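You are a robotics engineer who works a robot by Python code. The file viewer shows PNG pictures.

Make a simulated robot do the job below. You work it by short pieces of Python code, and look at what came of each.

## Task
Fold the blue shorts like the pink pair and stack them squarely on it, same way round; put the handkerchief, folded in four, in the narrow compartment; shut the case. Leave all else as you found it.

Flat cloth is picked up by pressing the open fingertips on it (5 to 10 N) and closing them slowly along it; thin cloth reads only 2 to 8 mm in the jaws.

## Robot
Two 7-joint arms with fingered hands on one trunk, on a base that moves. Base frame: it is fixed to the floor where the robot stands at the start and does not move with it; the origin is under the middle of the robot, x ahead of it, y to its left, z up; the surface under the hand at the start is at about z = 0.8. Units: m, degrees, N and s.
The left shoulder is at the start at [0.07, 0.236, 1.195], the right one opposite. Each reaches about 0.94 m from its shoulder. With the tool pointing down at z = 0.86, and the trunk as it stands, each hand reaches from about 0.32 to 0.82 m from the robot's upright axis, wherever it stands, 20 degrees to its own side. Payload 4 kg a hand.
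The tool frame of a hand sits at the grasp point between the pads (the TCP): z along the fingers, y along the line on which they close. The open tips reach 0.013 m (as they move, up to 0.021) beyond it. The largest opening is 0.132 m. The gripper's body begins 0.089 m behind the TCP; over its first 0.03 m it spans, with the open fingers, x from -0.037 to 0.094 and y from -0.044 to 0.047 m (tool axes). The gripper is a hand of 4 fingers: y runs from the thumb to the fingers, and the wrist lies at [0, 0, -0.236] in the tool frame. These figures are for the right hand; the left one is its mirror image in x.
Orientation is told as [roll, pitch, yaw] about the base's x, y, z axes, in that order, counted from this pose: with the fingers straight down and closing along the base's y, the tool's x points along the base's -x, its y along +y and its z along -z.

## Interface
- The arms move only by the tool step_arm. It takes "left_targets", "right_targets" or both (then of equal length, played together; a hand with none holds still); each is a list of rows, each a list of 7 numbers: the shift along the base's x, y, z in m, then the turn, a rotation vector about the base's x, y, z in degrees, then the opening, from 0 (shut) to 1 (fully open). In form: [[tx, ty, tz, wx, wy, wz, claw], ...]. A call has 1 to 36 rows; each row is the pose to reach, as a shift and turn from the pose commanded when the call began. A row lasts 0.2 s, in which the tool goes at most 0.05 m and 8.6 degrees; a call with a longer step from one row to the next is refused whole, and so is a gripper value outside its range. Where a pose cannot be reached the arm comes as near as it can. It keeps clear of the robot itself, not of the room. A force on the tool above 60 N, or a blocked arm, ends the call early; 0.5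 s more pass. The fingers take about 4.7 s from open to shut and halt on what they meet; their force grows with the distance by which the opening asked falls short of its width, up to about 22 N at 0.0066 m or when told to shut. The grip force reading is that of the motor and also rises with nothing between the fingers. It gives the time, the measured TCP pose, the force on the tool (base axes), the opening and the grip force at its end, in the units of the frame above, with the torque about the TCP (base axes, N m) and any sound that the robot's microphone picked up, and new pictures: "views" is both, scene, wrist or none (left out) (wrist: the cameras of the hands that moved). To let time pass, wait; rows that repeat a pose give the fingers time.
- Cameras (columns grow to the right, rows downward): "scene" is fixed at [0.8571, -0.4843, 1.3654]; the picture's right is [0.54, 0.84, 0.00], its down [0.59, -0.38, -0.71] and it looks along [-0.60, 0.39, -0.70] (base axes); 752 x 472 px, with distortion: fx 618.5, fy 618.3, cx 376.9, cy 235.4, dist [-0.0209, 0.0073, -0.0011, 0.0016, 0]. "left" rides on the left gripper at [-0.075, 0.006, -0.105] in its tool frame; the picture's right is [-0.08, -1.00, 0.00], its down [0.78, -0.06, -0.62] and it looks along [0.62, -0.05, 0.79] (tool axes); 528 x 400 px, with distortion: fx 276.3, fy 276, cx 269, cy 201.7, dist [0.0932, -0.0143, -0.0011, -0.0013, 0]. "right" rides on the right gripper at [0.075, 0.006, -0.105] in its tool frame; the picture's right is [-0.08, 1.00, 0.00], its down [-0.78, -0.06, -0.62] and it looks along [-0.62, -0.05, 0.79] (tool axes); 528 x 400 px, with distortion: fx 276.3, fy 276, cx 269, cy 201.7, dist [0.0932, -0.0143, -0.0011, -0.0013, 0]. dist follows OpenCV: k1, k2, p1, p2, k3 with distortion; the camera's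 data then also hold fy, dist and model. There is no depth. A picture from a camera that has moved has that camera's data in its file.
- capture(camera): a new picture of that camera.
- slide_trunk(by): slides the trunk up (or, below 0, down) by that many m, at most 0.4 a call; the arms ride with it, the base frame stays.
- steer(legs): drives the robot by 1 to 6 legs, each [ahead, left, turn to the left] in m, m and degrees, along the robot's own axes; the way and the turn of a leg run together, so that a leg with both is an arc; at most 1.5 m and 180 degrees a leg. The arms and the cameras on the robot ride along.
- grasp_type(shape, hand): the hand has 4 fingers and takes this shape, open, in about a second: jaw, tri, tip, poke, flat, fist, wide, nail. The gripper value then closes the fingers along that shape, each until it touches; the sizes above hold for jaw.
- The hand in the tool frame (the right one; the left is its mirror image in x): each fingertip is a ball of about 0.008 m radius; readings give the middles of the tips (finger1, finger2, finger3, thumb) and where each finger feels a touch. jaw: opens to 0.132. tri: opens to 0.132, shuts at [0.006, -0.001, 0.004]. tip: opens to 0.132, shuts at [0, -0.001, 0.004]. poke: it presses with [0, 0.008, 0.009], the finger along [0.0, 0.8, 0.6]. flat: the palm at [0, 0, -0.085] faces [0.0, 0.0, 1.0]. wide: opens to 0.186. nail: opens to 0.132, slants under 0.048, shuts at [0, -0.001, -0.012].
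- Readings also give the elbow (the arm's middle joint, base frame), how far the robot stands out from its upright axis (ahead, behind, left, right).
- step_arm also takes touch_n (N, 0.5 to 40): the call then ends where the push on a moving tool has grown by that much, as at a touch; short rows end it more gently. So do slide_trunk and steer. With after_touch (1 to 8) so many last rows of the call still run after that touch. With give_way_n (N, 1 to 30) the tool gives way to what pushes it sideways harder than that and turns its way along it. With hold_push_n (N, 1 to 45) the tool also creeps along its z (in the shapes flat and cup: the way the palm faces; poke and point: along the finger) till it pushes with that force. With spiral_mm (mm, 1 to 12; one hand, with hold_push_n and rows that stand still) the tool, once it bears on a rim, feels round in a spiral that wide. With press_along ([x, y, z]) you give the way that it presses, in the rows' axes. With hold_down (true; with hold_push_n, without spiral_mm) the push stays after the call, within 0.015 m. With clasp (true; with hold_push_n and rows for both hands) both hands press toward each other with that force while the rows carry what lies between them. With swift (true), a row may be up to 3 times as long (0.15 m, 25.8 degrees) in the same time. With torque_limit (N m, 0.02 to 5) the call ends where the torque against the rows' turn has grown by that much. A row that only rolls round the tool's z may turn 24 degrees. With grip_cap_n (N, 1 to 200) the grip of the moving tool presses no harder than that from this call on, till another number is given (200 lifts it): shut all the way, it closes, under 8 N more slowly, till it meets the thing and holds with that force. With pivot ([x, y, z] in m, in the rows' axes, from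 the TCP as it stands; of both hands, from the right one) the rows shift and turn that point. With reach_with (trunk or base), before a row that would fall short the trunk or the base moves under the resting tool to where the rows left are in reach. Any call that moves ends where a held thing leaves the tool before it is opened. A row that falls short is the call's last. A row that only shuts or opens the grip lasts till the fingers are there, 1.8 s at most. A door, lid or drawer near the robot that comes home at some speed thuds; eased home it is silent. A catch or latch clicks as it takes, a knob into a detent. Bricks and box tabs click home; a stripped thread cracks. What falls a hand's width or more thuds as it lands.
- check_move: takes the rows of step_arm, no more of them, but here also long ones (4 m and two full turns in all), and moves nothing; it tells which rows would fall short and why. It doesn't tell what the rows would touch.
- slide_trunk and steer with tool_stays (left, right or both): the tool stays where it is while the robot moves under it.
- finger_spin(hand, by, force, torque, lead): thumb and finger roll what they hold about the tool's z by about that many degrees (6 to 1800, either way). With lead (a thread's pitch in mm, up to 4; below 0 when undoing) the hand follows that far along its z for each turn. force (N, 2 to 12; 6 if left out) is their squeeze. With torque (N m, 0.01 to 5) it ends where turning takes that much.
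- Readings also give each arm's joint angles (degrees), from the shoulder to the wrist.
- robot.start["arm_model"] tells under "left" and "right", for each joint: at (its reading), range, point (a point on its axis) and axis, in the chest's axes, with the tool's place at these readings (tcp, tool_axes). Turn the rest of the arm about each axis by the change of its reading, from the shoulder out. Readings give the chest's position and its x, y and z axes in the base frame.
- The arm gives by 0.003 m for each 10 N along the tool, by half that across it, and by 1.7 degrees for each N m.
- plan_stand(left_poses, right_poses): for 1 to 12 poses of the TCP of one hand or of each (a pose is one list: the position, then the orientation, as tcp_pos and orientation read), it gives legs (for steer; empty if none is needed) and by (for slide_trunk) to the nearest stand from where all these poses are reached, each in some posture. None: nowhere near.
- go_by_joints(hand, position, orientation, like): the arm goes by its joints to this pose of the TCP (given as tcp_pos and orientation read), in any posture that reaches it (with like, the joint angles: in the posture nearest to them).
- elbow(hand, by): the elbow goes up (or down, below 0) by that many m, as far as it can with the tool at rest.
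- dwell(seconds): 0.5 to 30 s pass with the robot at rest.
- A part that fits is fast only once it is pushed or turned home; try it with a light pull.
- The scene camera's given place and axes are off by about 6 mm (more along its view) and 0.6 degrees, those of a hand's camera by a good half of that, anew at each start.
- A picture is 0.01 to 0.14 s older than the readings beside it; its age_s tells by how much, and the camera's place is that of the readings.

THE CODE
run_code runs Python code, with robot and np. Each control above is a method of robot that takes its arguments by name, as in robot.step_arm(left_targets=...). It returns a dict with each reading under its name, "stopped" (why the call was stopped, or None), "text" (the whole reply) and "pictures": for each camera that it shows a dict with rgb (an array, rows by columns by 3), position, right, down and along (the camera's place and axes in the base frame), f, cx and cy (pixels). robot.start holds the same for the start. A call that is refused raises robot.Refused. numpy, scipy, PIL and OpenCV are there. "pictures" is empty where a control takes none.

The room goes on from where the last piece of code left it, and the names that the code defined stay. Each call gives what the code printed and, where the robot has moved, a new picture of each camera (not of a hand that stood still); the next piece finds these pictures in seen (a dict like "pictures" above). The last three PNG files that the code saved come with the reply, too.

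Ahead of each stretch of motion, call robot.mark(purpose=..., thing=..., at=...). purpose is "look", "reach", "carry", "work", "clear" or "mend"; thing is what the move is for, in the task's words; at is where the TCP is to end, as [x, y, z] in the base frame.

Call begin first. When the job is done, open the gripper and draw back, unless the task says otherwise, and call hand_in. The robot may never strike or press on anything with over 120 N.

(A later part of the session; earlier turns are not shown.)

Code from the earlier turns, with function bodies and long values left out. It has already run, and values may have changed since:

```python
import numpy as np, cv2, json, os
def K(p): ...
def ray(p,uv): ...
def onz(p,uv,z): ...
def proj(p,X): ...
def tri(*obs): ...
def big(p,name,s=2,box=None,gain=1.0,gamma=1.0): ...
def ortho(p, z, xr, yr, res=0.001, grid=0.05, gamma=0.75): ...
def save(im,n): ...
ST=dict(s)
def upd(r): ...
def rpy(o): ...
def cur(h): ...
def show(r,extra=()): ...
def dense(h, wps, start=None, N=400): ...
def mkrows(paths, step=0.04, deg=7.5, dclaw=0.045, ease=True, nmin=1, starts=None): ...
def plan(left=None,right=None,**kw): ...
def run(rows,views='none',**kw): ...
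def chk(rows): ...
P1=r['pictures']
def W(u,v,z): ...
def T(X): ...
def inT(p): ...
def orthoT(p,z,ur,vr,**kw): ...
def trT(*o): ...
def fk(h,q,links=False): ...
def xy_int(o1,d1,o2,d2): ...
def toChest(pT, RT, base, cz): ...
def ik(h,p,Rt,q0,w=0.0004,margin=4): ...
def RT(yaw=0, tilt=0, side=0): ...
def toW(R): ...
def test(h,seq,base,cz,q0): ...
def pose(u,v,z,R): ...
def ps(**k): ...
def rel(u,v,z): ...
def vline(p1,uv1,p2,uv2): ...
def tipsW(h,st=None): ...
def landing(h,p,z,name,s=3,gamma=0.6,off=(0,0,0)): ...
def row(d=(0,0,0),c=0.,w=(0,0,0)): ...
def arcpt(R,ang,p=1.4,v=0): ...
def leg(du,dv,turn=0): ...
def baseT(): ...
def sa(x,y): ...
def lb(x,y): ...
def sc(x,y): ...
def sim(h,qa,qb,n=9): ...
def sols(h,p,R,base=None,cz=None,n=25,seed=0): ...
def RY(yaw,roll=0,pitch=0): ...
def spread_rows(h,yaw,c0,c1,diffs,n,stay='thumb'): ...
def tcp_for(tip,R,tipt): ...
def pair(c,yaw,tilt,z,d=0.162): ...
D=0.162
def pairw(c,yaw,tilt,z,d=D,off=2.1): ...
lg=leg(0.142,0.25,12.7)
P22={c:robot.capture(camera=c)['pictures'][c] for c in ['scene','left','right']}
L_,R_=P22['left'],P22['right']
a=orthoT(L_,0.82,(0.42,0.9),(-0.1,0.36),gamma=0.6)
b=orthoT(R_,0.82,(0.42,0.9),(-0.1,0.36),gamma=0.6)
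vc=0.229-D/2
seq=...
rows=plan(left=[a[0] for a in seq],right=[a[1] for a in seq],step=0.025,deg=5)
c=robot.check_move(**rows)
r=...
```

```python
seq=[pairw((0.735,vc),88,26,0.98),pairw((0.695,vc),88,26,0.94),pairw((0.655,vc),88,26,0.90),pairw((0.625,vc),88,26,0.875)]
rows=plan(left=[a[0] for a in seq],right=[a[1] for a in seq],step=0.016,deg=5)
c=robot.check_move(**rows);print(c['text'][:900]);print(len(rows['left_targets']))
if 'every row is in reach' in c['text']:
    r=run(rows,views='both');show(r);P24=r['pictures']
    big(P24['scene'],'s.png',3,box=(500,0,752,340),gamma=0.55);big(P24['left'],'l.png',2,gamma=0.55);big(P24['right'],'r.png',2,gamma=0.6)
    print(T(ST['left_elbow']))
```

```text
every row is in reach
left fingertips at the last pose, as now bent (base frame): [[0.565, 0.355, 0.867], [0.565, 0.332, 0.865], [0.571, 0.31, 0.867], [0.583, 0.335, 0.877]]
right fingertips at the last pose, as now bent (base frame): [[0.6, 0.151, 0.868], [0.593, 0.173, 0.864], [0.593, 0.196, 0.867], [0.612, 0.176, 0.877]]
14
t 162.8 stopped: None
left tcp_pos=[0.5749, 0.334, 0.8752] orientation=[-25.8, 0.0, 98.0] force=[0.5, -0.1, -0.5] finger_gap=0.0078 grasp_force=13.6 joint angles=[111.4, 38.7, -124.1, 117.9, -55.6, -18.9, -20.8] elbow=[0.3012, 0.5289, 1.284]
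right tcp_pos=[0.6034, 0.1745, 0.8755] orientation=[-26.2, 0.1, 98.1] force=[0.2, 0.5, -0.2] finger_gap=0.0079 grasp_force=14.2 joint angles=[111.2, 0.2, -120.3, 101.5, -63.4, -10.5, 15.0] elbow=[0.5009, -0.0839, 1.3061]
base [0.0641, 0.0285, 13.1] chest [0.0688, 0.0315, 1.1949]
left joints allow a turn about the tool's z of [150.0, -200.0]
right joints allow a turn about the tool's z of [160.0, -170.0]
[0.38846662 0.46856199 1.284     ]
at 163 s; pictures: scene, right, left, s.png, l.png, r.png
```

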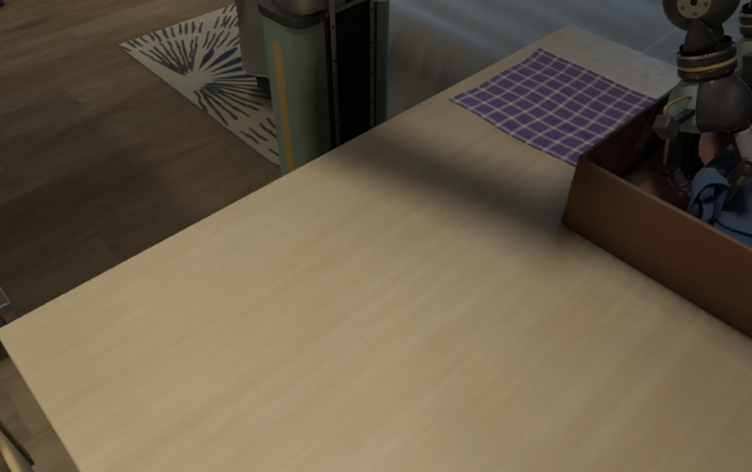

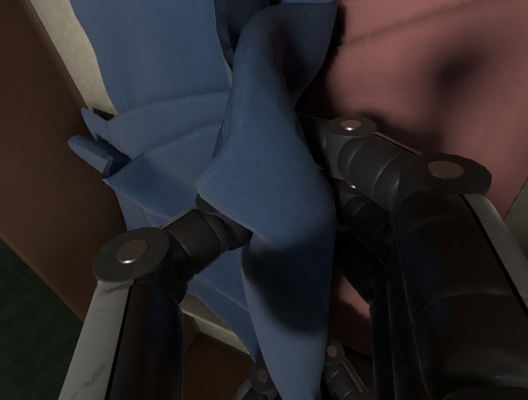

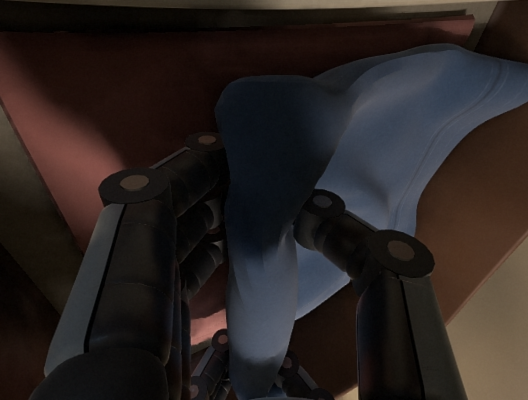

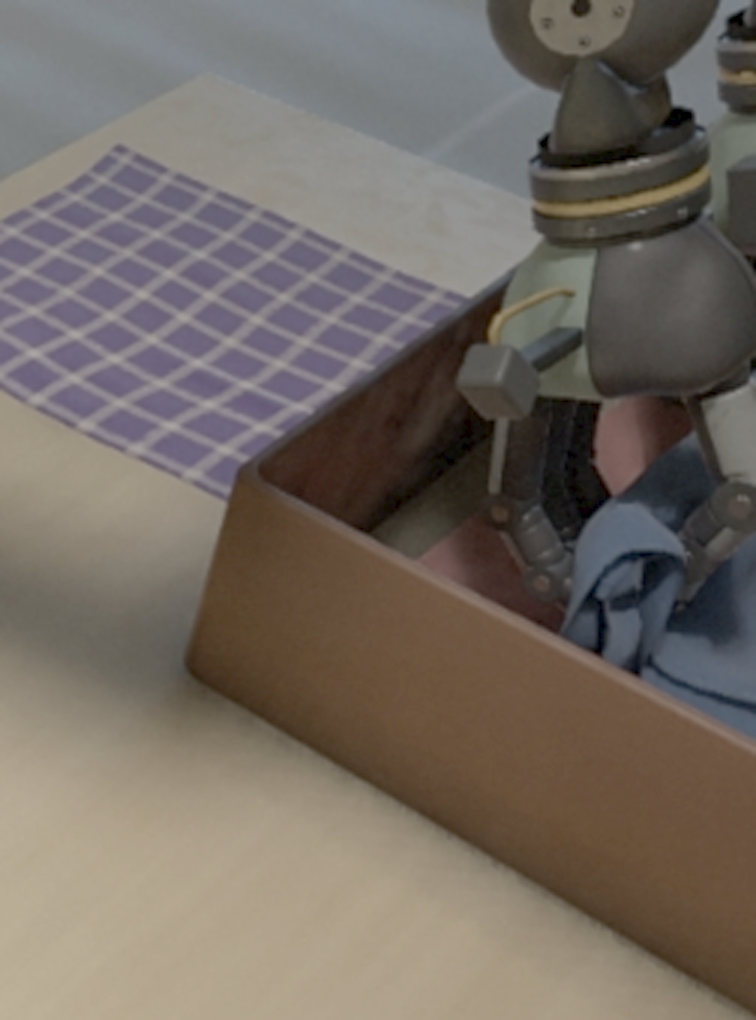

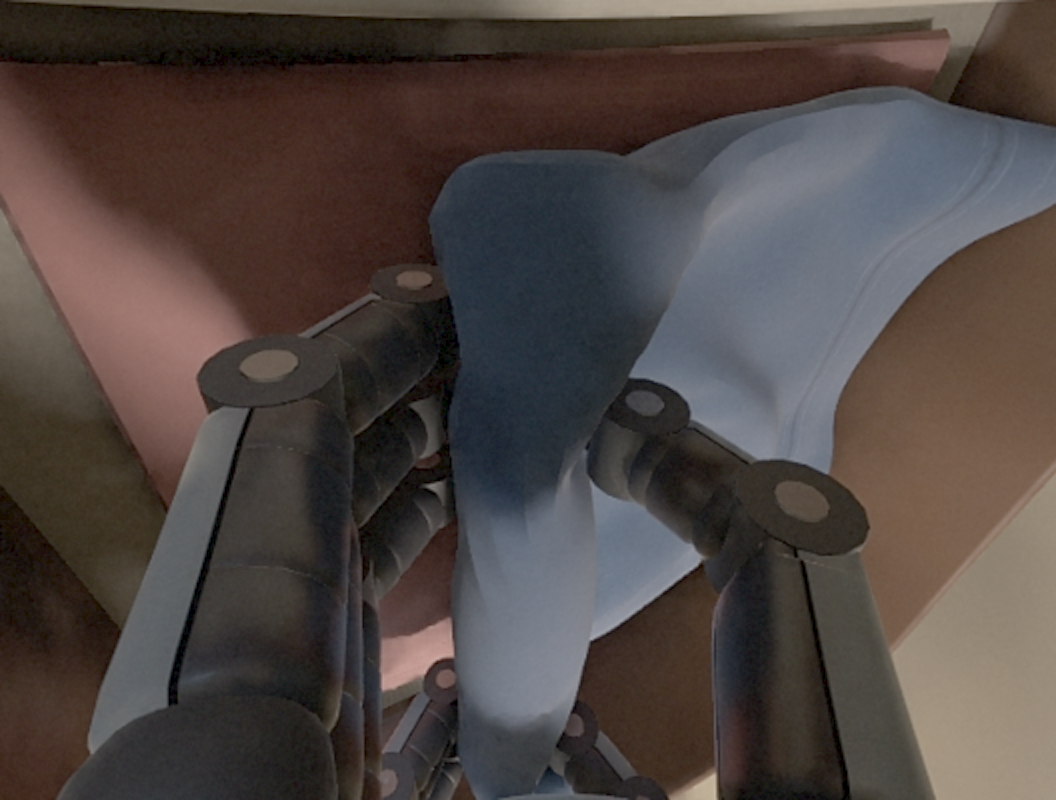

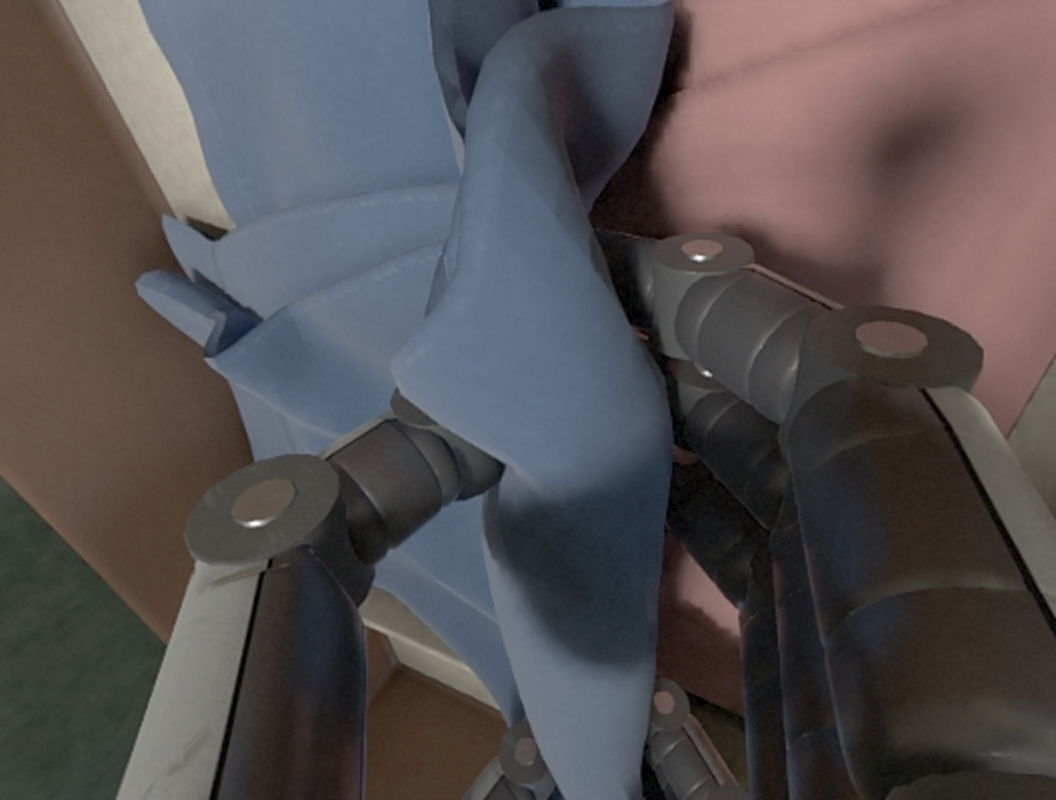

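```python
L_,R_=P24['left'],P24['right']
a=orthoT(L_,0.83,(0.45,0.9),(-0.1,0.36),gamma=0.55);b=orthoT(R_,0.825,(0.45,0.9),(-0.1,0.36),gamma=0.6);c=orthoT(P24['scene'],0.85,(0.45,0.9),(-0.1,0.36),gamma=0.5)
save(np.hstack([a,b,c]),'o.png')
def onplane(p,uv,ax,val):
    o=T(np.array(p['position']));x=T(onz(p,uv,0.5));d=x-o;t=(val-o[ax])/d[ax];return (o+t*d).round(3)
print('left corner on wall',onplane(L_,(527,62),0,0.828),onplane(L_,(527,102),0,0.828),'mid edge',onplane(L_,(416,205),0,0.828),onplane(L_,(350,283),0,0.828))
print('right corner',onplane(R_,(81,107),0,0.828),onplane(R_,(68,143),0,0.828))
print('knuckle right',trT((P24['scene'],(666,170)),(R_,(446,169))),'mid',trT((P24['scene'],(680,194)),(R_,(351,125))))
print('ridge tip R',trT((P24['scene'],(727,184)),(R_,(197,181))))
```

```text
left corner on wall [0.828 0.26  0.849] [0.828 0.238 0.863] mid edge [0.828 0.118 0.828] [ 0.828 -0.079  0.787]
right corner [0.828 0.061 0.823] [0.828 0.083 0.848]
knuckle right (array([0.5618, 0.0354, 0.896 ]), [np.float64(0.3), np.float64(1.9)]) mid (array([0.589 , 0.0343, 0.8752]), [np.float64(0.2), np.float64(0.4)])
ridge tip R (array([0.6297, 0.0419, 0.9115]), [np.float64(0.1), np.float64(0.0)])
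at 163 s; pictures: o.png
```

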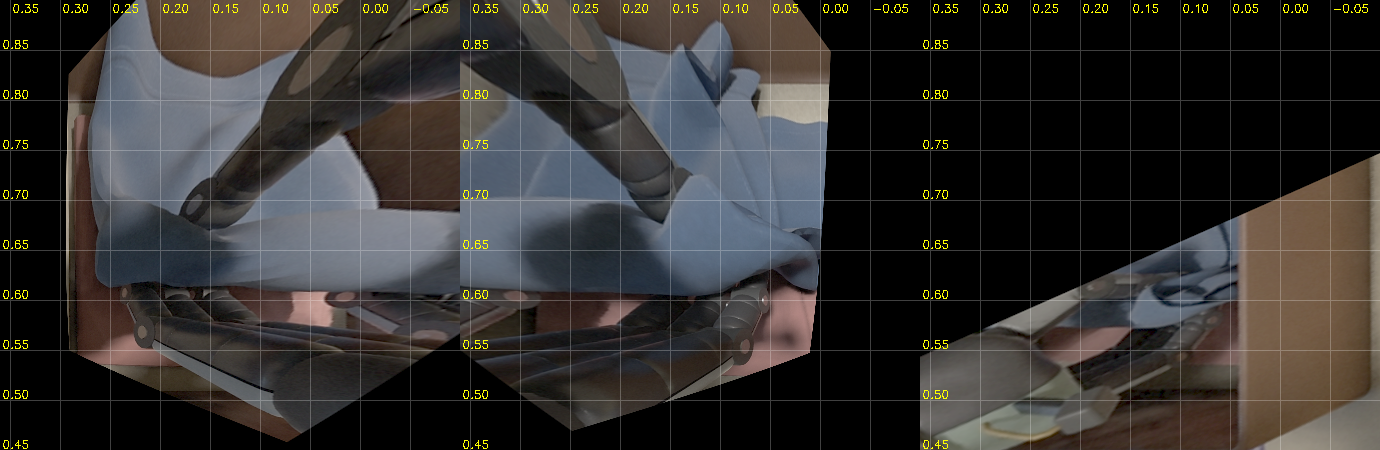

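```python
vc=0.234-D/2
seq=[pairw((0.598,vc),88,23,0.866),pairw((0.577,vc),88,19,0.850)]
rows=plan(left=[a[0] for a in seq],right=[a[1] for a in seq],step=0.01,deg=3)
r=run(rows,views='both',touch_n=6);show(r);P25=r['pictures']
L_,R_=P25['left'],P25['right']
big(P25['scene'],'s.png',3,box=(500,0,752,340),gamma=0.55)
big(np.hstack([L_['rgb'],R_['rgb']]),'l.png',1.6,gamma=0.55)
a=orthoT(L_,0.83,(0.45,0.9),(-0.1,0.36),gamma=0.55);b=orthoT(R_,0.825,(0.45,0.9),(-0.1,0.36),gamma=0.6)
save(np.hstack([a,b]),'o.png')
print(T(ST['left_elbow']))
```

```text
t 165.7 stopped: None
left tcp_pos=[0.528, 0.3303, 0.8503] orientation=[-19.2, 0.2, 98.0] force=[1.5, 0.0, 0.3] finger_gap=0.0078 grasp_force=14.4 joint angles=[110.7, 39.8, -125.5, 121.4, -57.1, -15.8, -18.6] elbow=[0.2972, 0.534, 1.2781]
right tcp_pos=[0.5569, 0.1708, 0.8501] orientation=[-18.9, 0.2, 98.1] force=[0.8, 1.0, 1.3] finger_gap=0.0078 grasp_force=14.1 joint angles=[108.4, 0.3, -118.6, 103.6, -64.0, -6.7, 16.7] elbow=[0.506, -0.0819, 1.29]
base [0.0641, 0.0285, 13.1] chest [0.0688, 0.0314, 1.194]
left joints allow a turn about the tool's z of [160.0, -190.0]
right joints allow a turn about the tool's z of [160.0, -180.0]
[0.38541299 0.4742791  1.2781    ]
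at 166 s; pictures: scene, right, left, s.png, l.png, o.png
```

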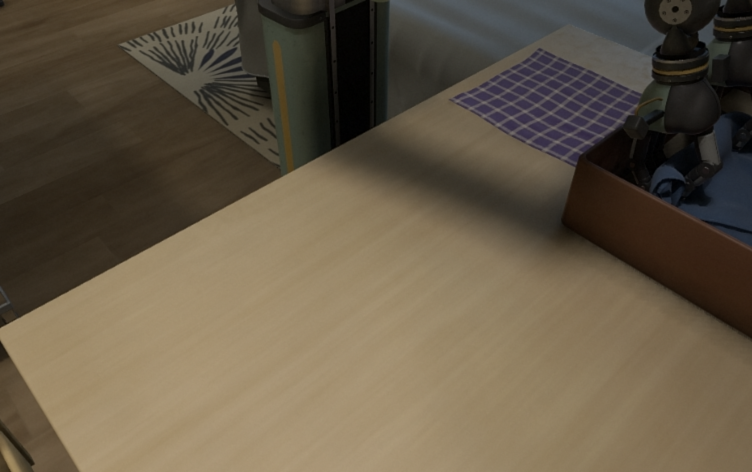

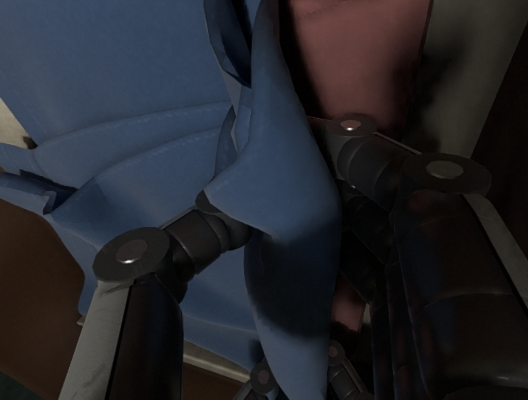

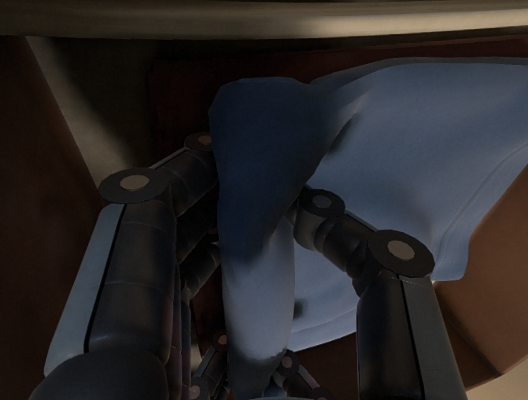

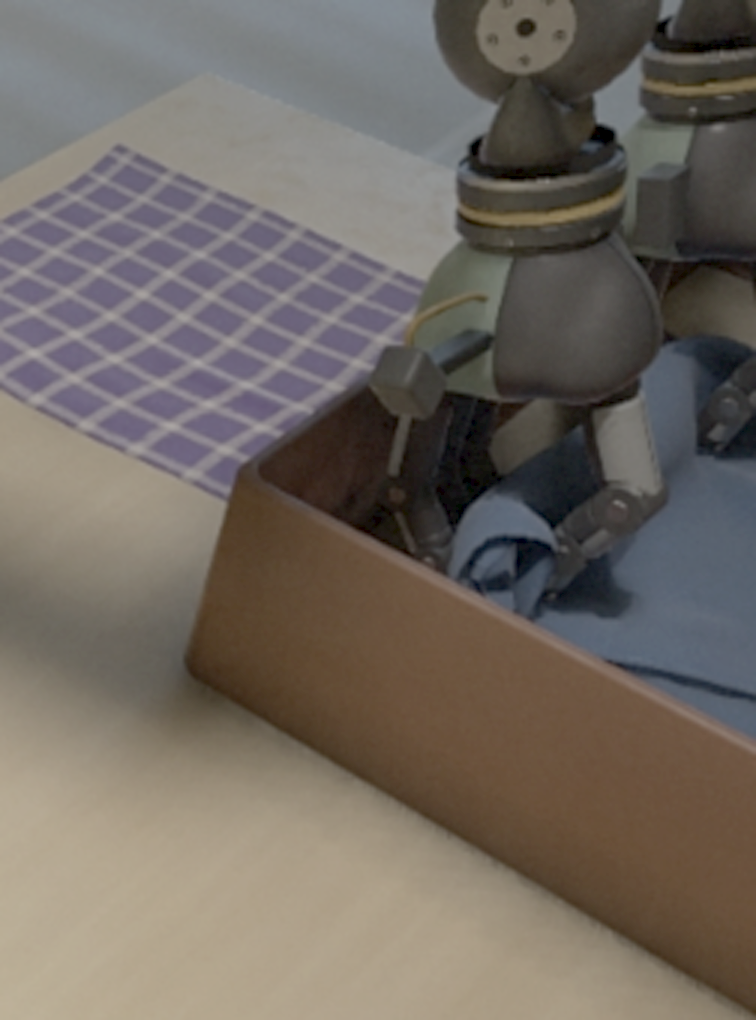

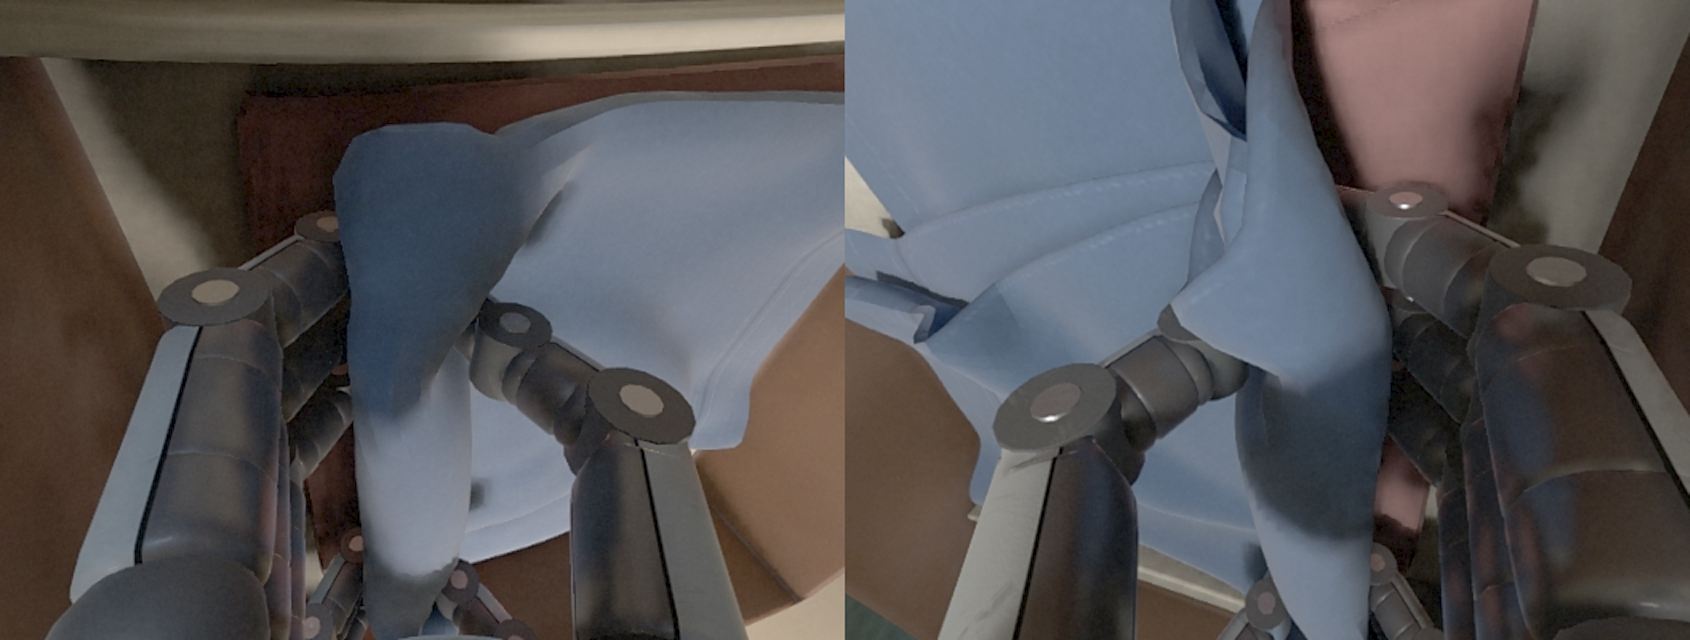

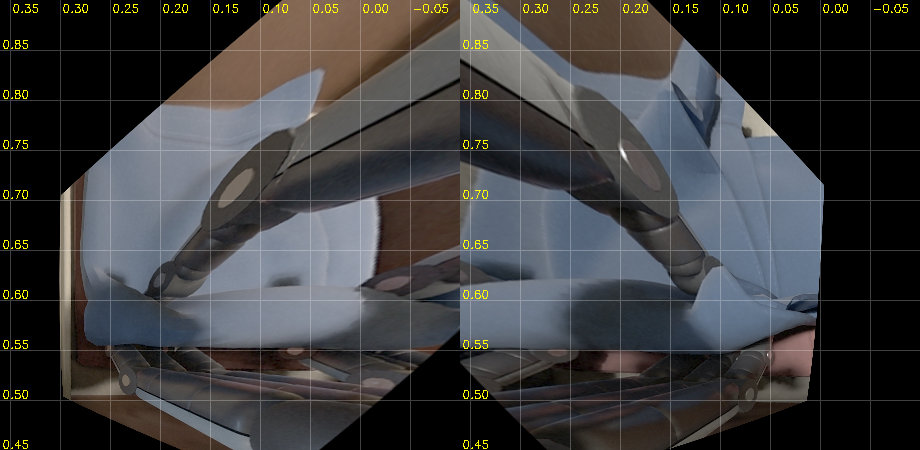

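```python
R_=P22['right']
print('hinge',onplane(R_,(190,286),2,0.915),onplane(R_,(340,275),2,0.915))
for uv in [(355,285),(365,320),(378,360)]: print(onplane(R_,uv,0,0.50))
big(P22['right'],'r.png',4,box=(130,230,420,400),gamma=0.5)
big(P1['left'],'a.png',3,box=(0,0,200,400),gamma=0.6)
def thumbpose(u,v,z,tilt,gap,yaw=88):
    R=RY(yaw,-tilt);return (W(*tcp_for((u,v,z),R,(0,-0.009-gap/2,0.004))),toW(R),gap/0.132)
print([T(t).round(3) for t in tipsW('left')],[T(t).round(3) for t in tipsW('right')])
TP=[(0.598,0.858,5,0.03),(0.592,0.872,-18,0.04),(0.570,0.868,-33,0.04),(0.554,0.854,-38,0.04)]
rows=plan(left=[thumbpose(u,0.234,z,t,g) for u,z,t,g in TP],right=[thumbpose(u,0.072,z,t,g) for u,z,t,g in TP],step=0.015,deg=5,dclaw=0.04)
c=robot.check_move(**rows);print(c['text'][:900]);print(len(rows['left_targets']))
b=tuple(baseT())
test('left',[(T(thumbpose(u,0.234,z,t,g)[0]),RY(88,-t)) for u,z,t,g in TP],b,1.195,np.array(ST['left_joint angles']))
test('right',[(T(thumbpose(u,0.072,z,t,g)[0]),RY(88,-t)) for u,z,t,g in TP],b,1.195,np.array(ST['right_joint angles']))
```

```text
hinge [0.828 0.468 0.915] [0.519 0.47  0.915]
[0.5   0.453 0.951]
[0.5   0.457 1.016]
[0.5   0.451 1.079]
[array([0.57 , 0.256, 0.843]), array([0.565, 0.233, 0.841]), array([0.569, 0.21 , 0.843]), array([0.585, 0.233, 0.851])] [array([0.57 , 0.049, 0.843]), array([0.565, 0.072, 0.84 ]), array([0.569, 0.095, 0.843]), array([0.586, 0.072, 0.851])]
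left hand would fall short: row 14 (row 14: the arm would meet the other arm; short by 0.004 m and 3.0 degrees; another posture of the arm reaches the last pose; with reach_with the robot looks for a place from which the rows are in reach)
left fingertips at the last pose, as now bent (base frame): [[0.471, 0.345, 0.878], [0.47, 0.322, 0.88], [0.478, 0.299, 0.878], [0.49, 0.324, 0.868]]
right fingertips at the last pose, as now bent (base frame): [[0.506, 0.14, 0.878], [0.497, 0.163, 0.879], [0.499, 0.186, 0.878], [0.518, 0.165, 0.868]]
16
left [0.57 0.23 0.86] err 0.000 0.0 [ 111.   35. -124.  109.  -63.    5.  -23.] elbow [0.35 0.42 1.29]
left [0.57 0.23 0.88] err 0.000 0.0 [ 110.   23. -126.   87.  -74.   35.  -38.] elbow [0.38 0.35 1.29]
left [0.55 0.23 0.89] err 0.000 0.0 [ 108.   10. -139.   71.  -80.   57.  -52.] elbow [0.4  0.28 1.28]
left [0.53 0.23 0.88] err 0.001 0.7 [ 106.    7. -143.   70.  -80.   61.  -54.] elbow [0.41 0.26 1.27]
right [0.57 0.07 0.86] err 0.000 0.0 [ 107.    2. -117.   94.  -64.   11.    6.] elbow [ 0.4  -0.22  1.29]
right [0.57 0.07 0.88] err 0.000 0.0 [ 104.   -2. -117.   71.  -72.   40.  -13.] elbow [ 0.41 -0.19  1.27]
right [0.55 0.07 0.89] err 0.000 0.0 [ 104.  -11. -133.   58.  -69.   67.  -21.] elbow [ 0.4  -0.14  1.26]
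right [0.53 0.07 0.88] err 0.000 0.0 [ 102.  -13. -137.   56.  -68.   73.  -22.] elbow [ 0.4  -0.13  1.25]
at 166 s; pictures: scene, r.png, a.png
```

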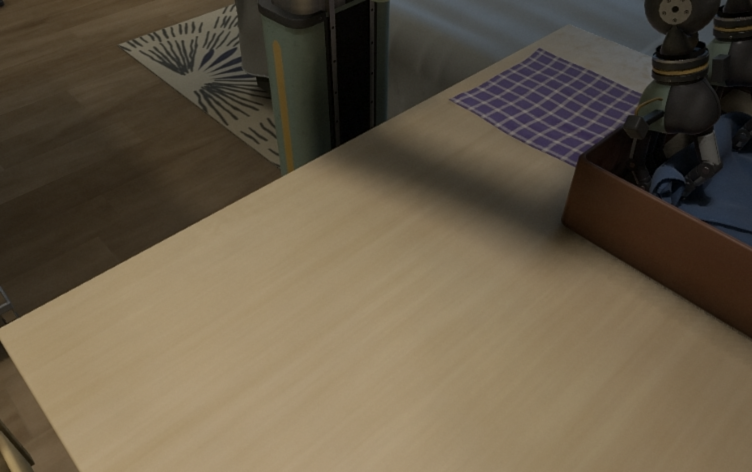

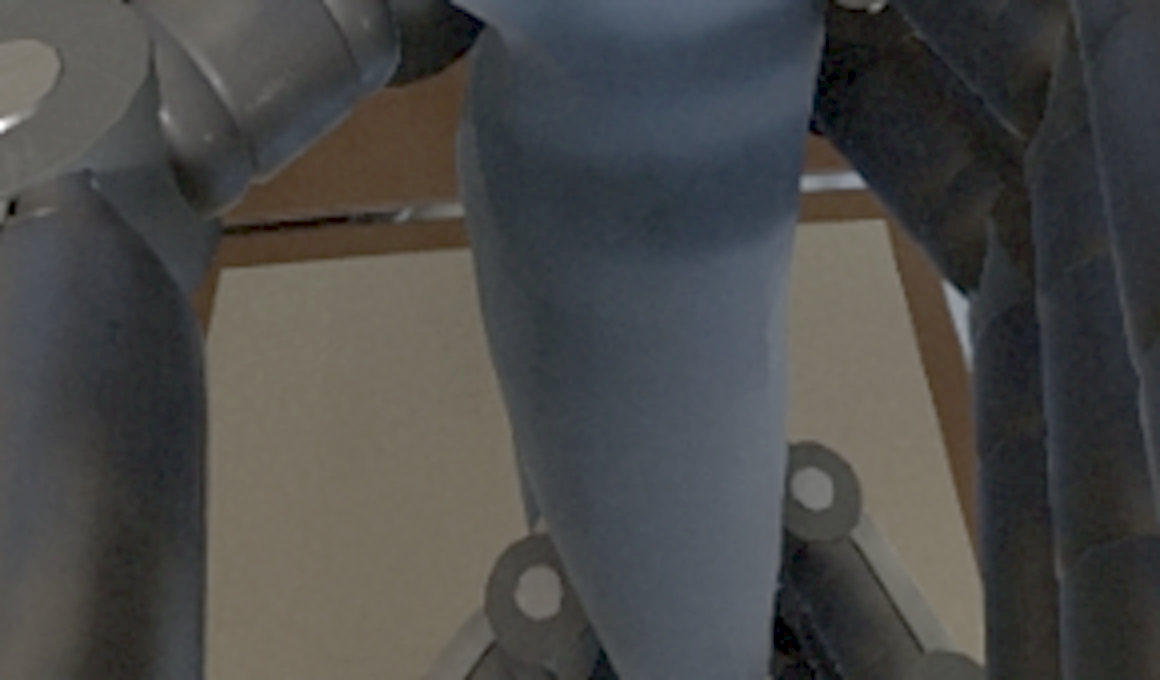

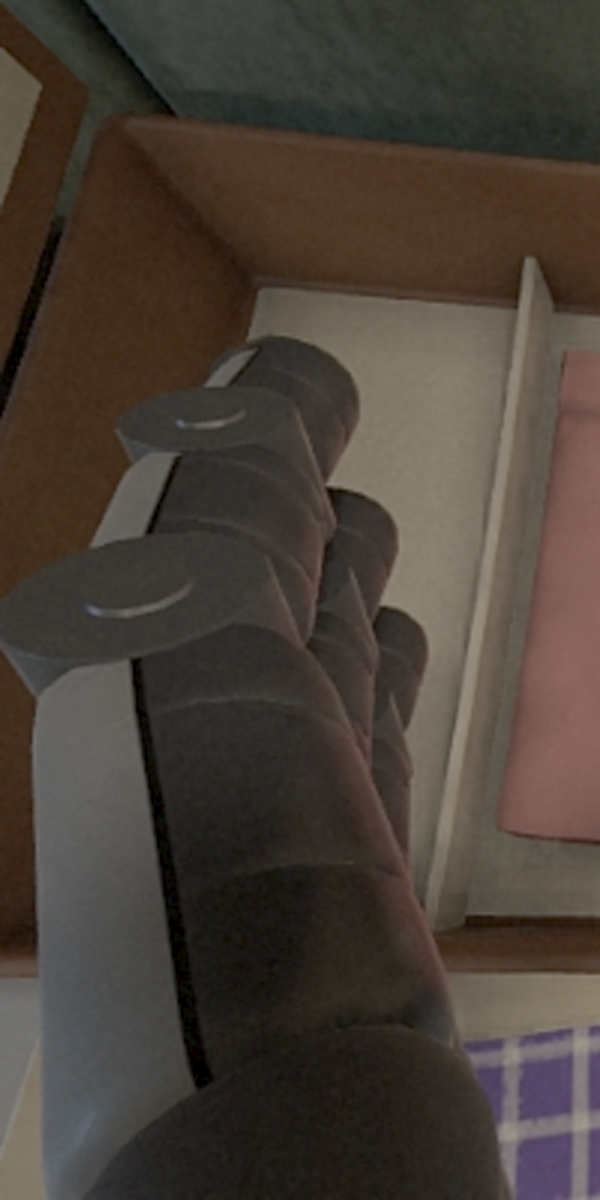

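```python
TP=[(0.596,0.857,6,0.03),(0.592,0.870,-16,0.04)]
rows=plan(left=[thumbpose(u,0.234,z,t,g) for u,z,t,g in TP],right=[thumbpose(u,v,z,t,g) for (u,z,t,g),v in zip(TP,(0.072,0.062))],step=0.015,deg=4.5,dclaw=0.04)
c=robot.check_move(**rows);print(c['text'][:300]);print(len(rows['left_targets']))
if 'every row is in reach' in c['text']:
    robot.mark(purpose='work',thing='blue shorts',at=list(W(0.54,0.234,0.87)))
    r=run(rows,views='both');show(r);P26=r['pictures']
    L_,R_=P26['left'],P26['right']
    big(P26['scene'],'s.png',3,box=(500,0,752,340),gamma=0.55)
    big(np.hstack([L_['rgb'],R_['rgb']]),'l.png',1.6,gamma=0.55)
    a=orthoT(L_,0.84,(0.45,0.9),(-0.1,0.36),gamma=0.55);b=orthoT(R_,0.84,(0.45,0.9),(-0.1,0.36),gamma=0.6)
    save(np.hstack([a,b]),'o.png')
```

```text
every row is in reach
left fingertips at the last pose, as now bent (base frame): [[0.502, 0.351, 0.881], [0.5, 0.327, 0.881], [0.508, 0.305, 0.881], [0.523, 0.33, 0.878]]
right fingertips at the last pose, as now bent (base frame): [[0.538, 0.136, 0.881], [0.53, 0.158, 0.88], [0.531, 0.182, 0.881],
12
t 168.5 stopped: None
left tcp_pos=[0.5157, 0.329, 0.8822] orientation=[15.9, -0.1, 97.9] force=[-0.2, -0.7, -0.5] finger_gap=0.0385 grasp_force=0.0 joint angles=[110.3, 25.0, -124.3, 90.9, -73.8, 31.0, -34.8] elbow=[0.354, 0.4661, 1.292]
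right tcp_pos=[0.5455, 0.1603, 0.8811] orientation=[15.8, -0.2, 98.0] force=[-0.4, 0.4, 0.3] finger_gap=0.0386 grasp_force=0.1 joint angles=[106.4, 1.4, -117.9, 78.9, -67.9, 36.8, -7.8] elbow=[0.5109, -0.0882, 1.28]
base [0.0641, 0.0285, 13.1] chest [0.0692, 0.0313, 1.195]
left joints allow a turn about the tool's z of [140.0, -210.0]
right joints allow a turn about the tool's z of [180.0, -190.0]
at 168 s; pictures: scene, right, left, s.png, l.png, o.png
```

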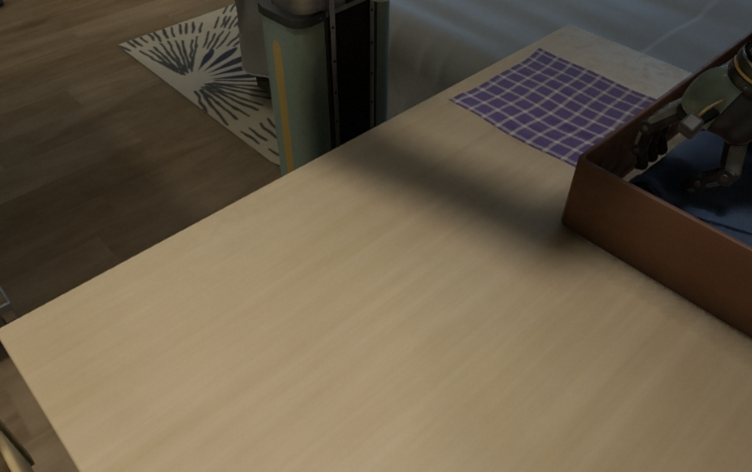

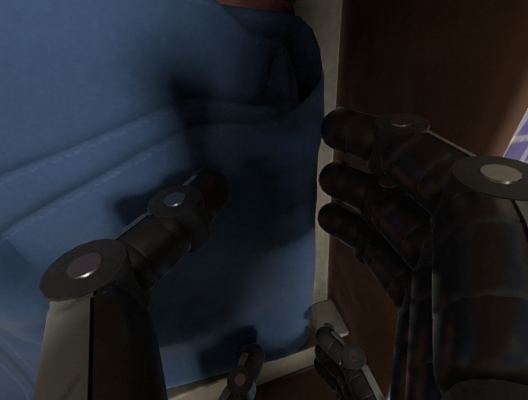

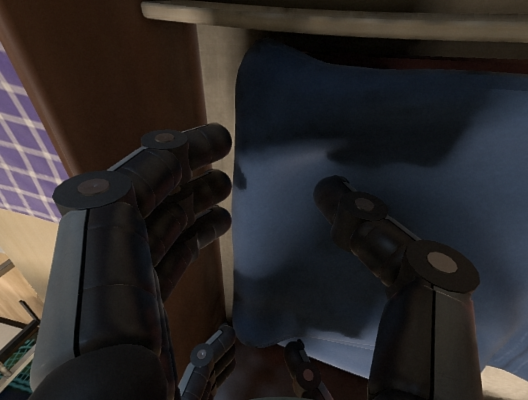

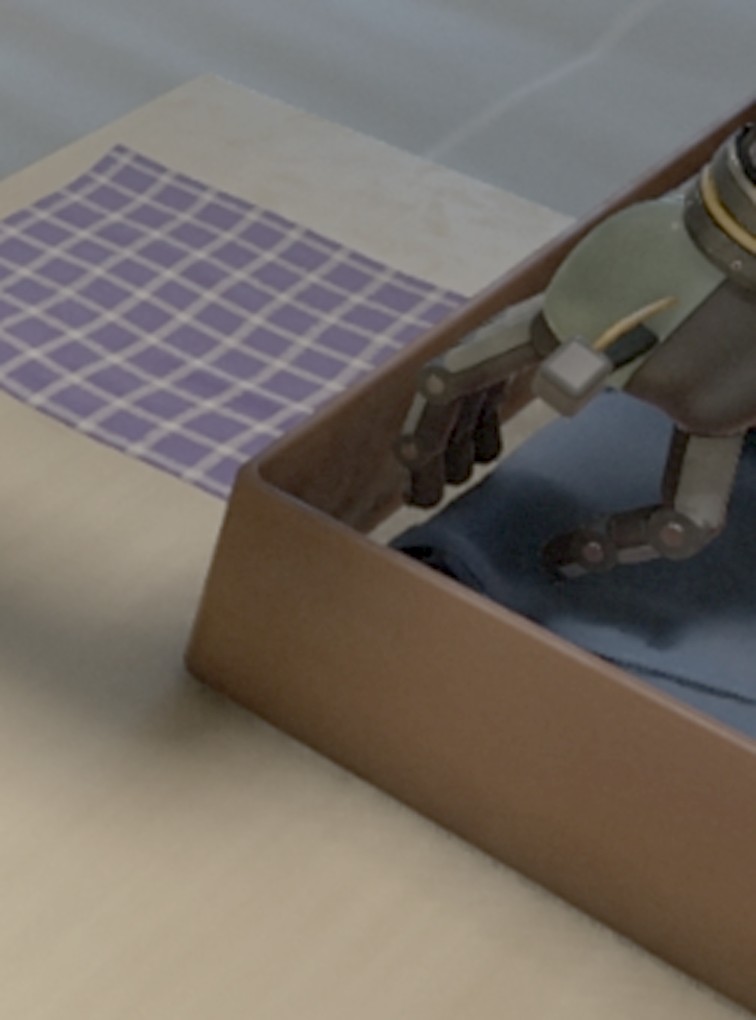

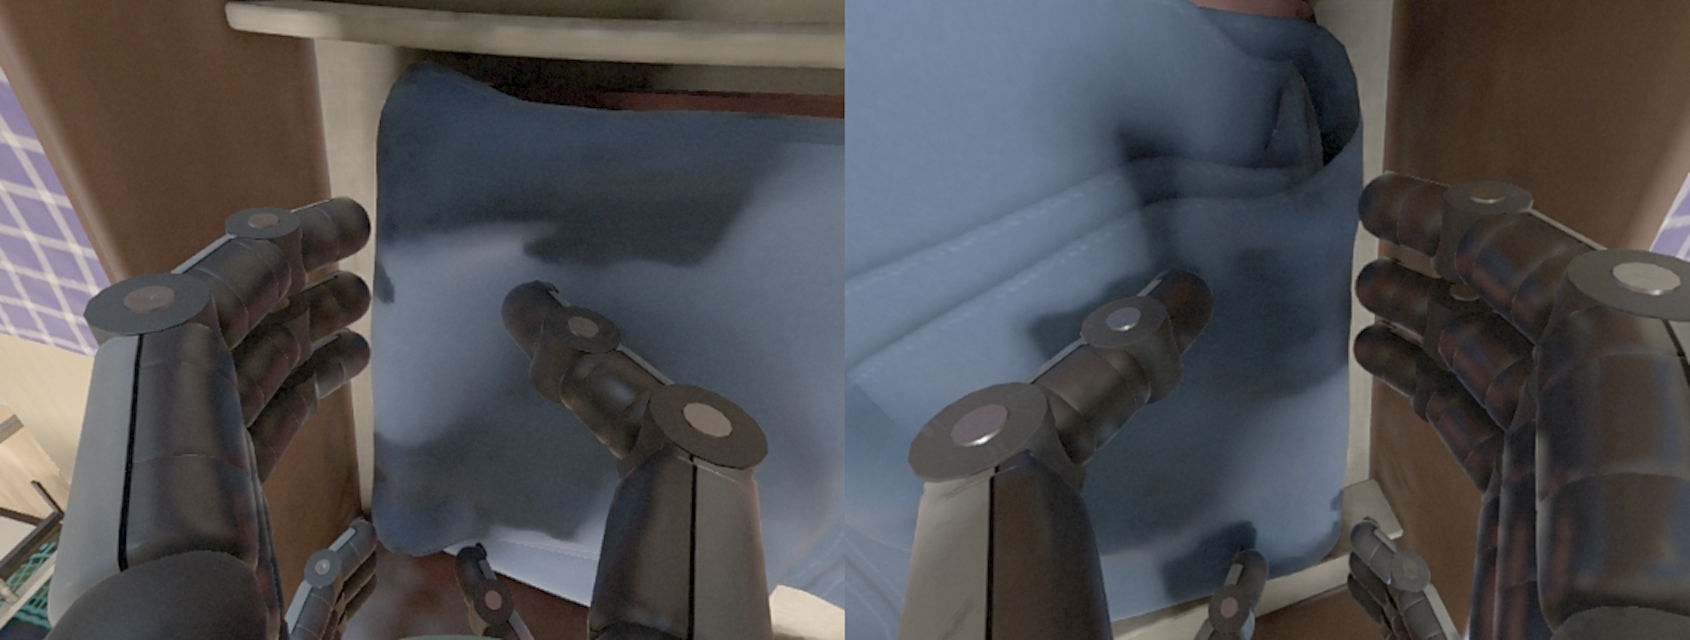

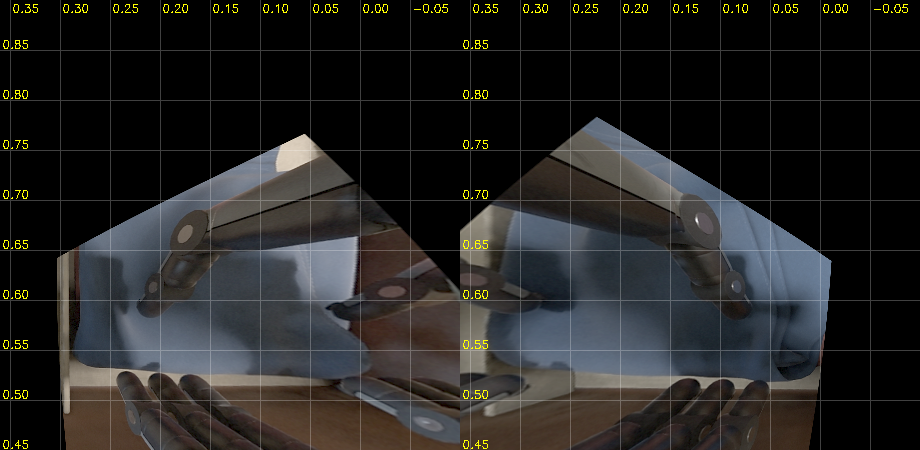

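```python
Rv=toW(RY(88,0))
rows=plan(left=[(W(0.60,0.23,0.94),toW(RY(88,6)),0.42),(W(0.66,0.22,1.03),Rv,0.68)],right=[(W(0.60,0.06,0.94),toW(RY(88,6)),0.42),(W(0.70,0.04,1.01),Rv,0.68)],step=0.03,deg=6,dclaw=0.04)
c=robot.check_move(**rows);print(c['text'][:200]);print(len(rows['left_targets']))
if 'every row is in reach' in c['text']:
    robot.mark(purpose='clear',thing='blue shorts',at=list(W(0.66,0.22,1.03)))
    r=run(rows,views='both');show(r);P27=r['pictures']
    L_,R_=P27['left'],P27['right']
    big(L_,'l.png',2.5,gamma=0.55);big(R_,'r.png',2.5,gamma=0.55)
    a=orthoT(L_,0.835,(0.45,0.9),(-0.1,0.36),gamma=0.55,res=0.0007);b=orthoT(R_,0.835,(0.45,0.9),(-0.1,0.36),gamma=0.6,res=0.0007)
    save(np.hstack([a,b]),'o.png')
```

```text
every row is in reach
left fingertips at the last pose, as now bent (base frame): [[0.581, 0.351, 1.024], [0.584, 0.328, 1.025], [0.587, 0.305, 1.024], [0.642, 0.336, 1.025]]
right fingertips at the l
11
t 171.2 stopped: None
left tcp_pos=[0.6122, 0.3313, 1.0295] orientation=[0.5, 0.1, 98.0] force=[0.0, -0.3, -0.4] finger_gap=0.0842 grasp_force=0.1 joint angles=[126.2, 19.6, -125.9, 82.0, -73.3, 36.7, -38.3] elbow=[0.332, 0.4289, 1.3792]
right tcp_pos=[0.6827, 0.161, 1.0105] orientation=[0.4, 0.2, 98.0] force=[-0.5, 0.2, 0.0] finger_gap=0.0839 grasp_force=0.0 joint angles=[118.9, -4.9, -126.0, 58.6, -72.6, 44.3, -23.9] elbow=[0.476, -0.06, 1.3449]
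base [0.0641, 0.0285, 13.1] chest [0.0695, 0.0314, 1.1951]
left joints allow a turn about the tool's z of [140.0, -210.0]
right joints allow a turn about the tool's z of [200.0, -170.0]
at 171 s; pictures: scene, right, left, l.png, r.png, o.png
```

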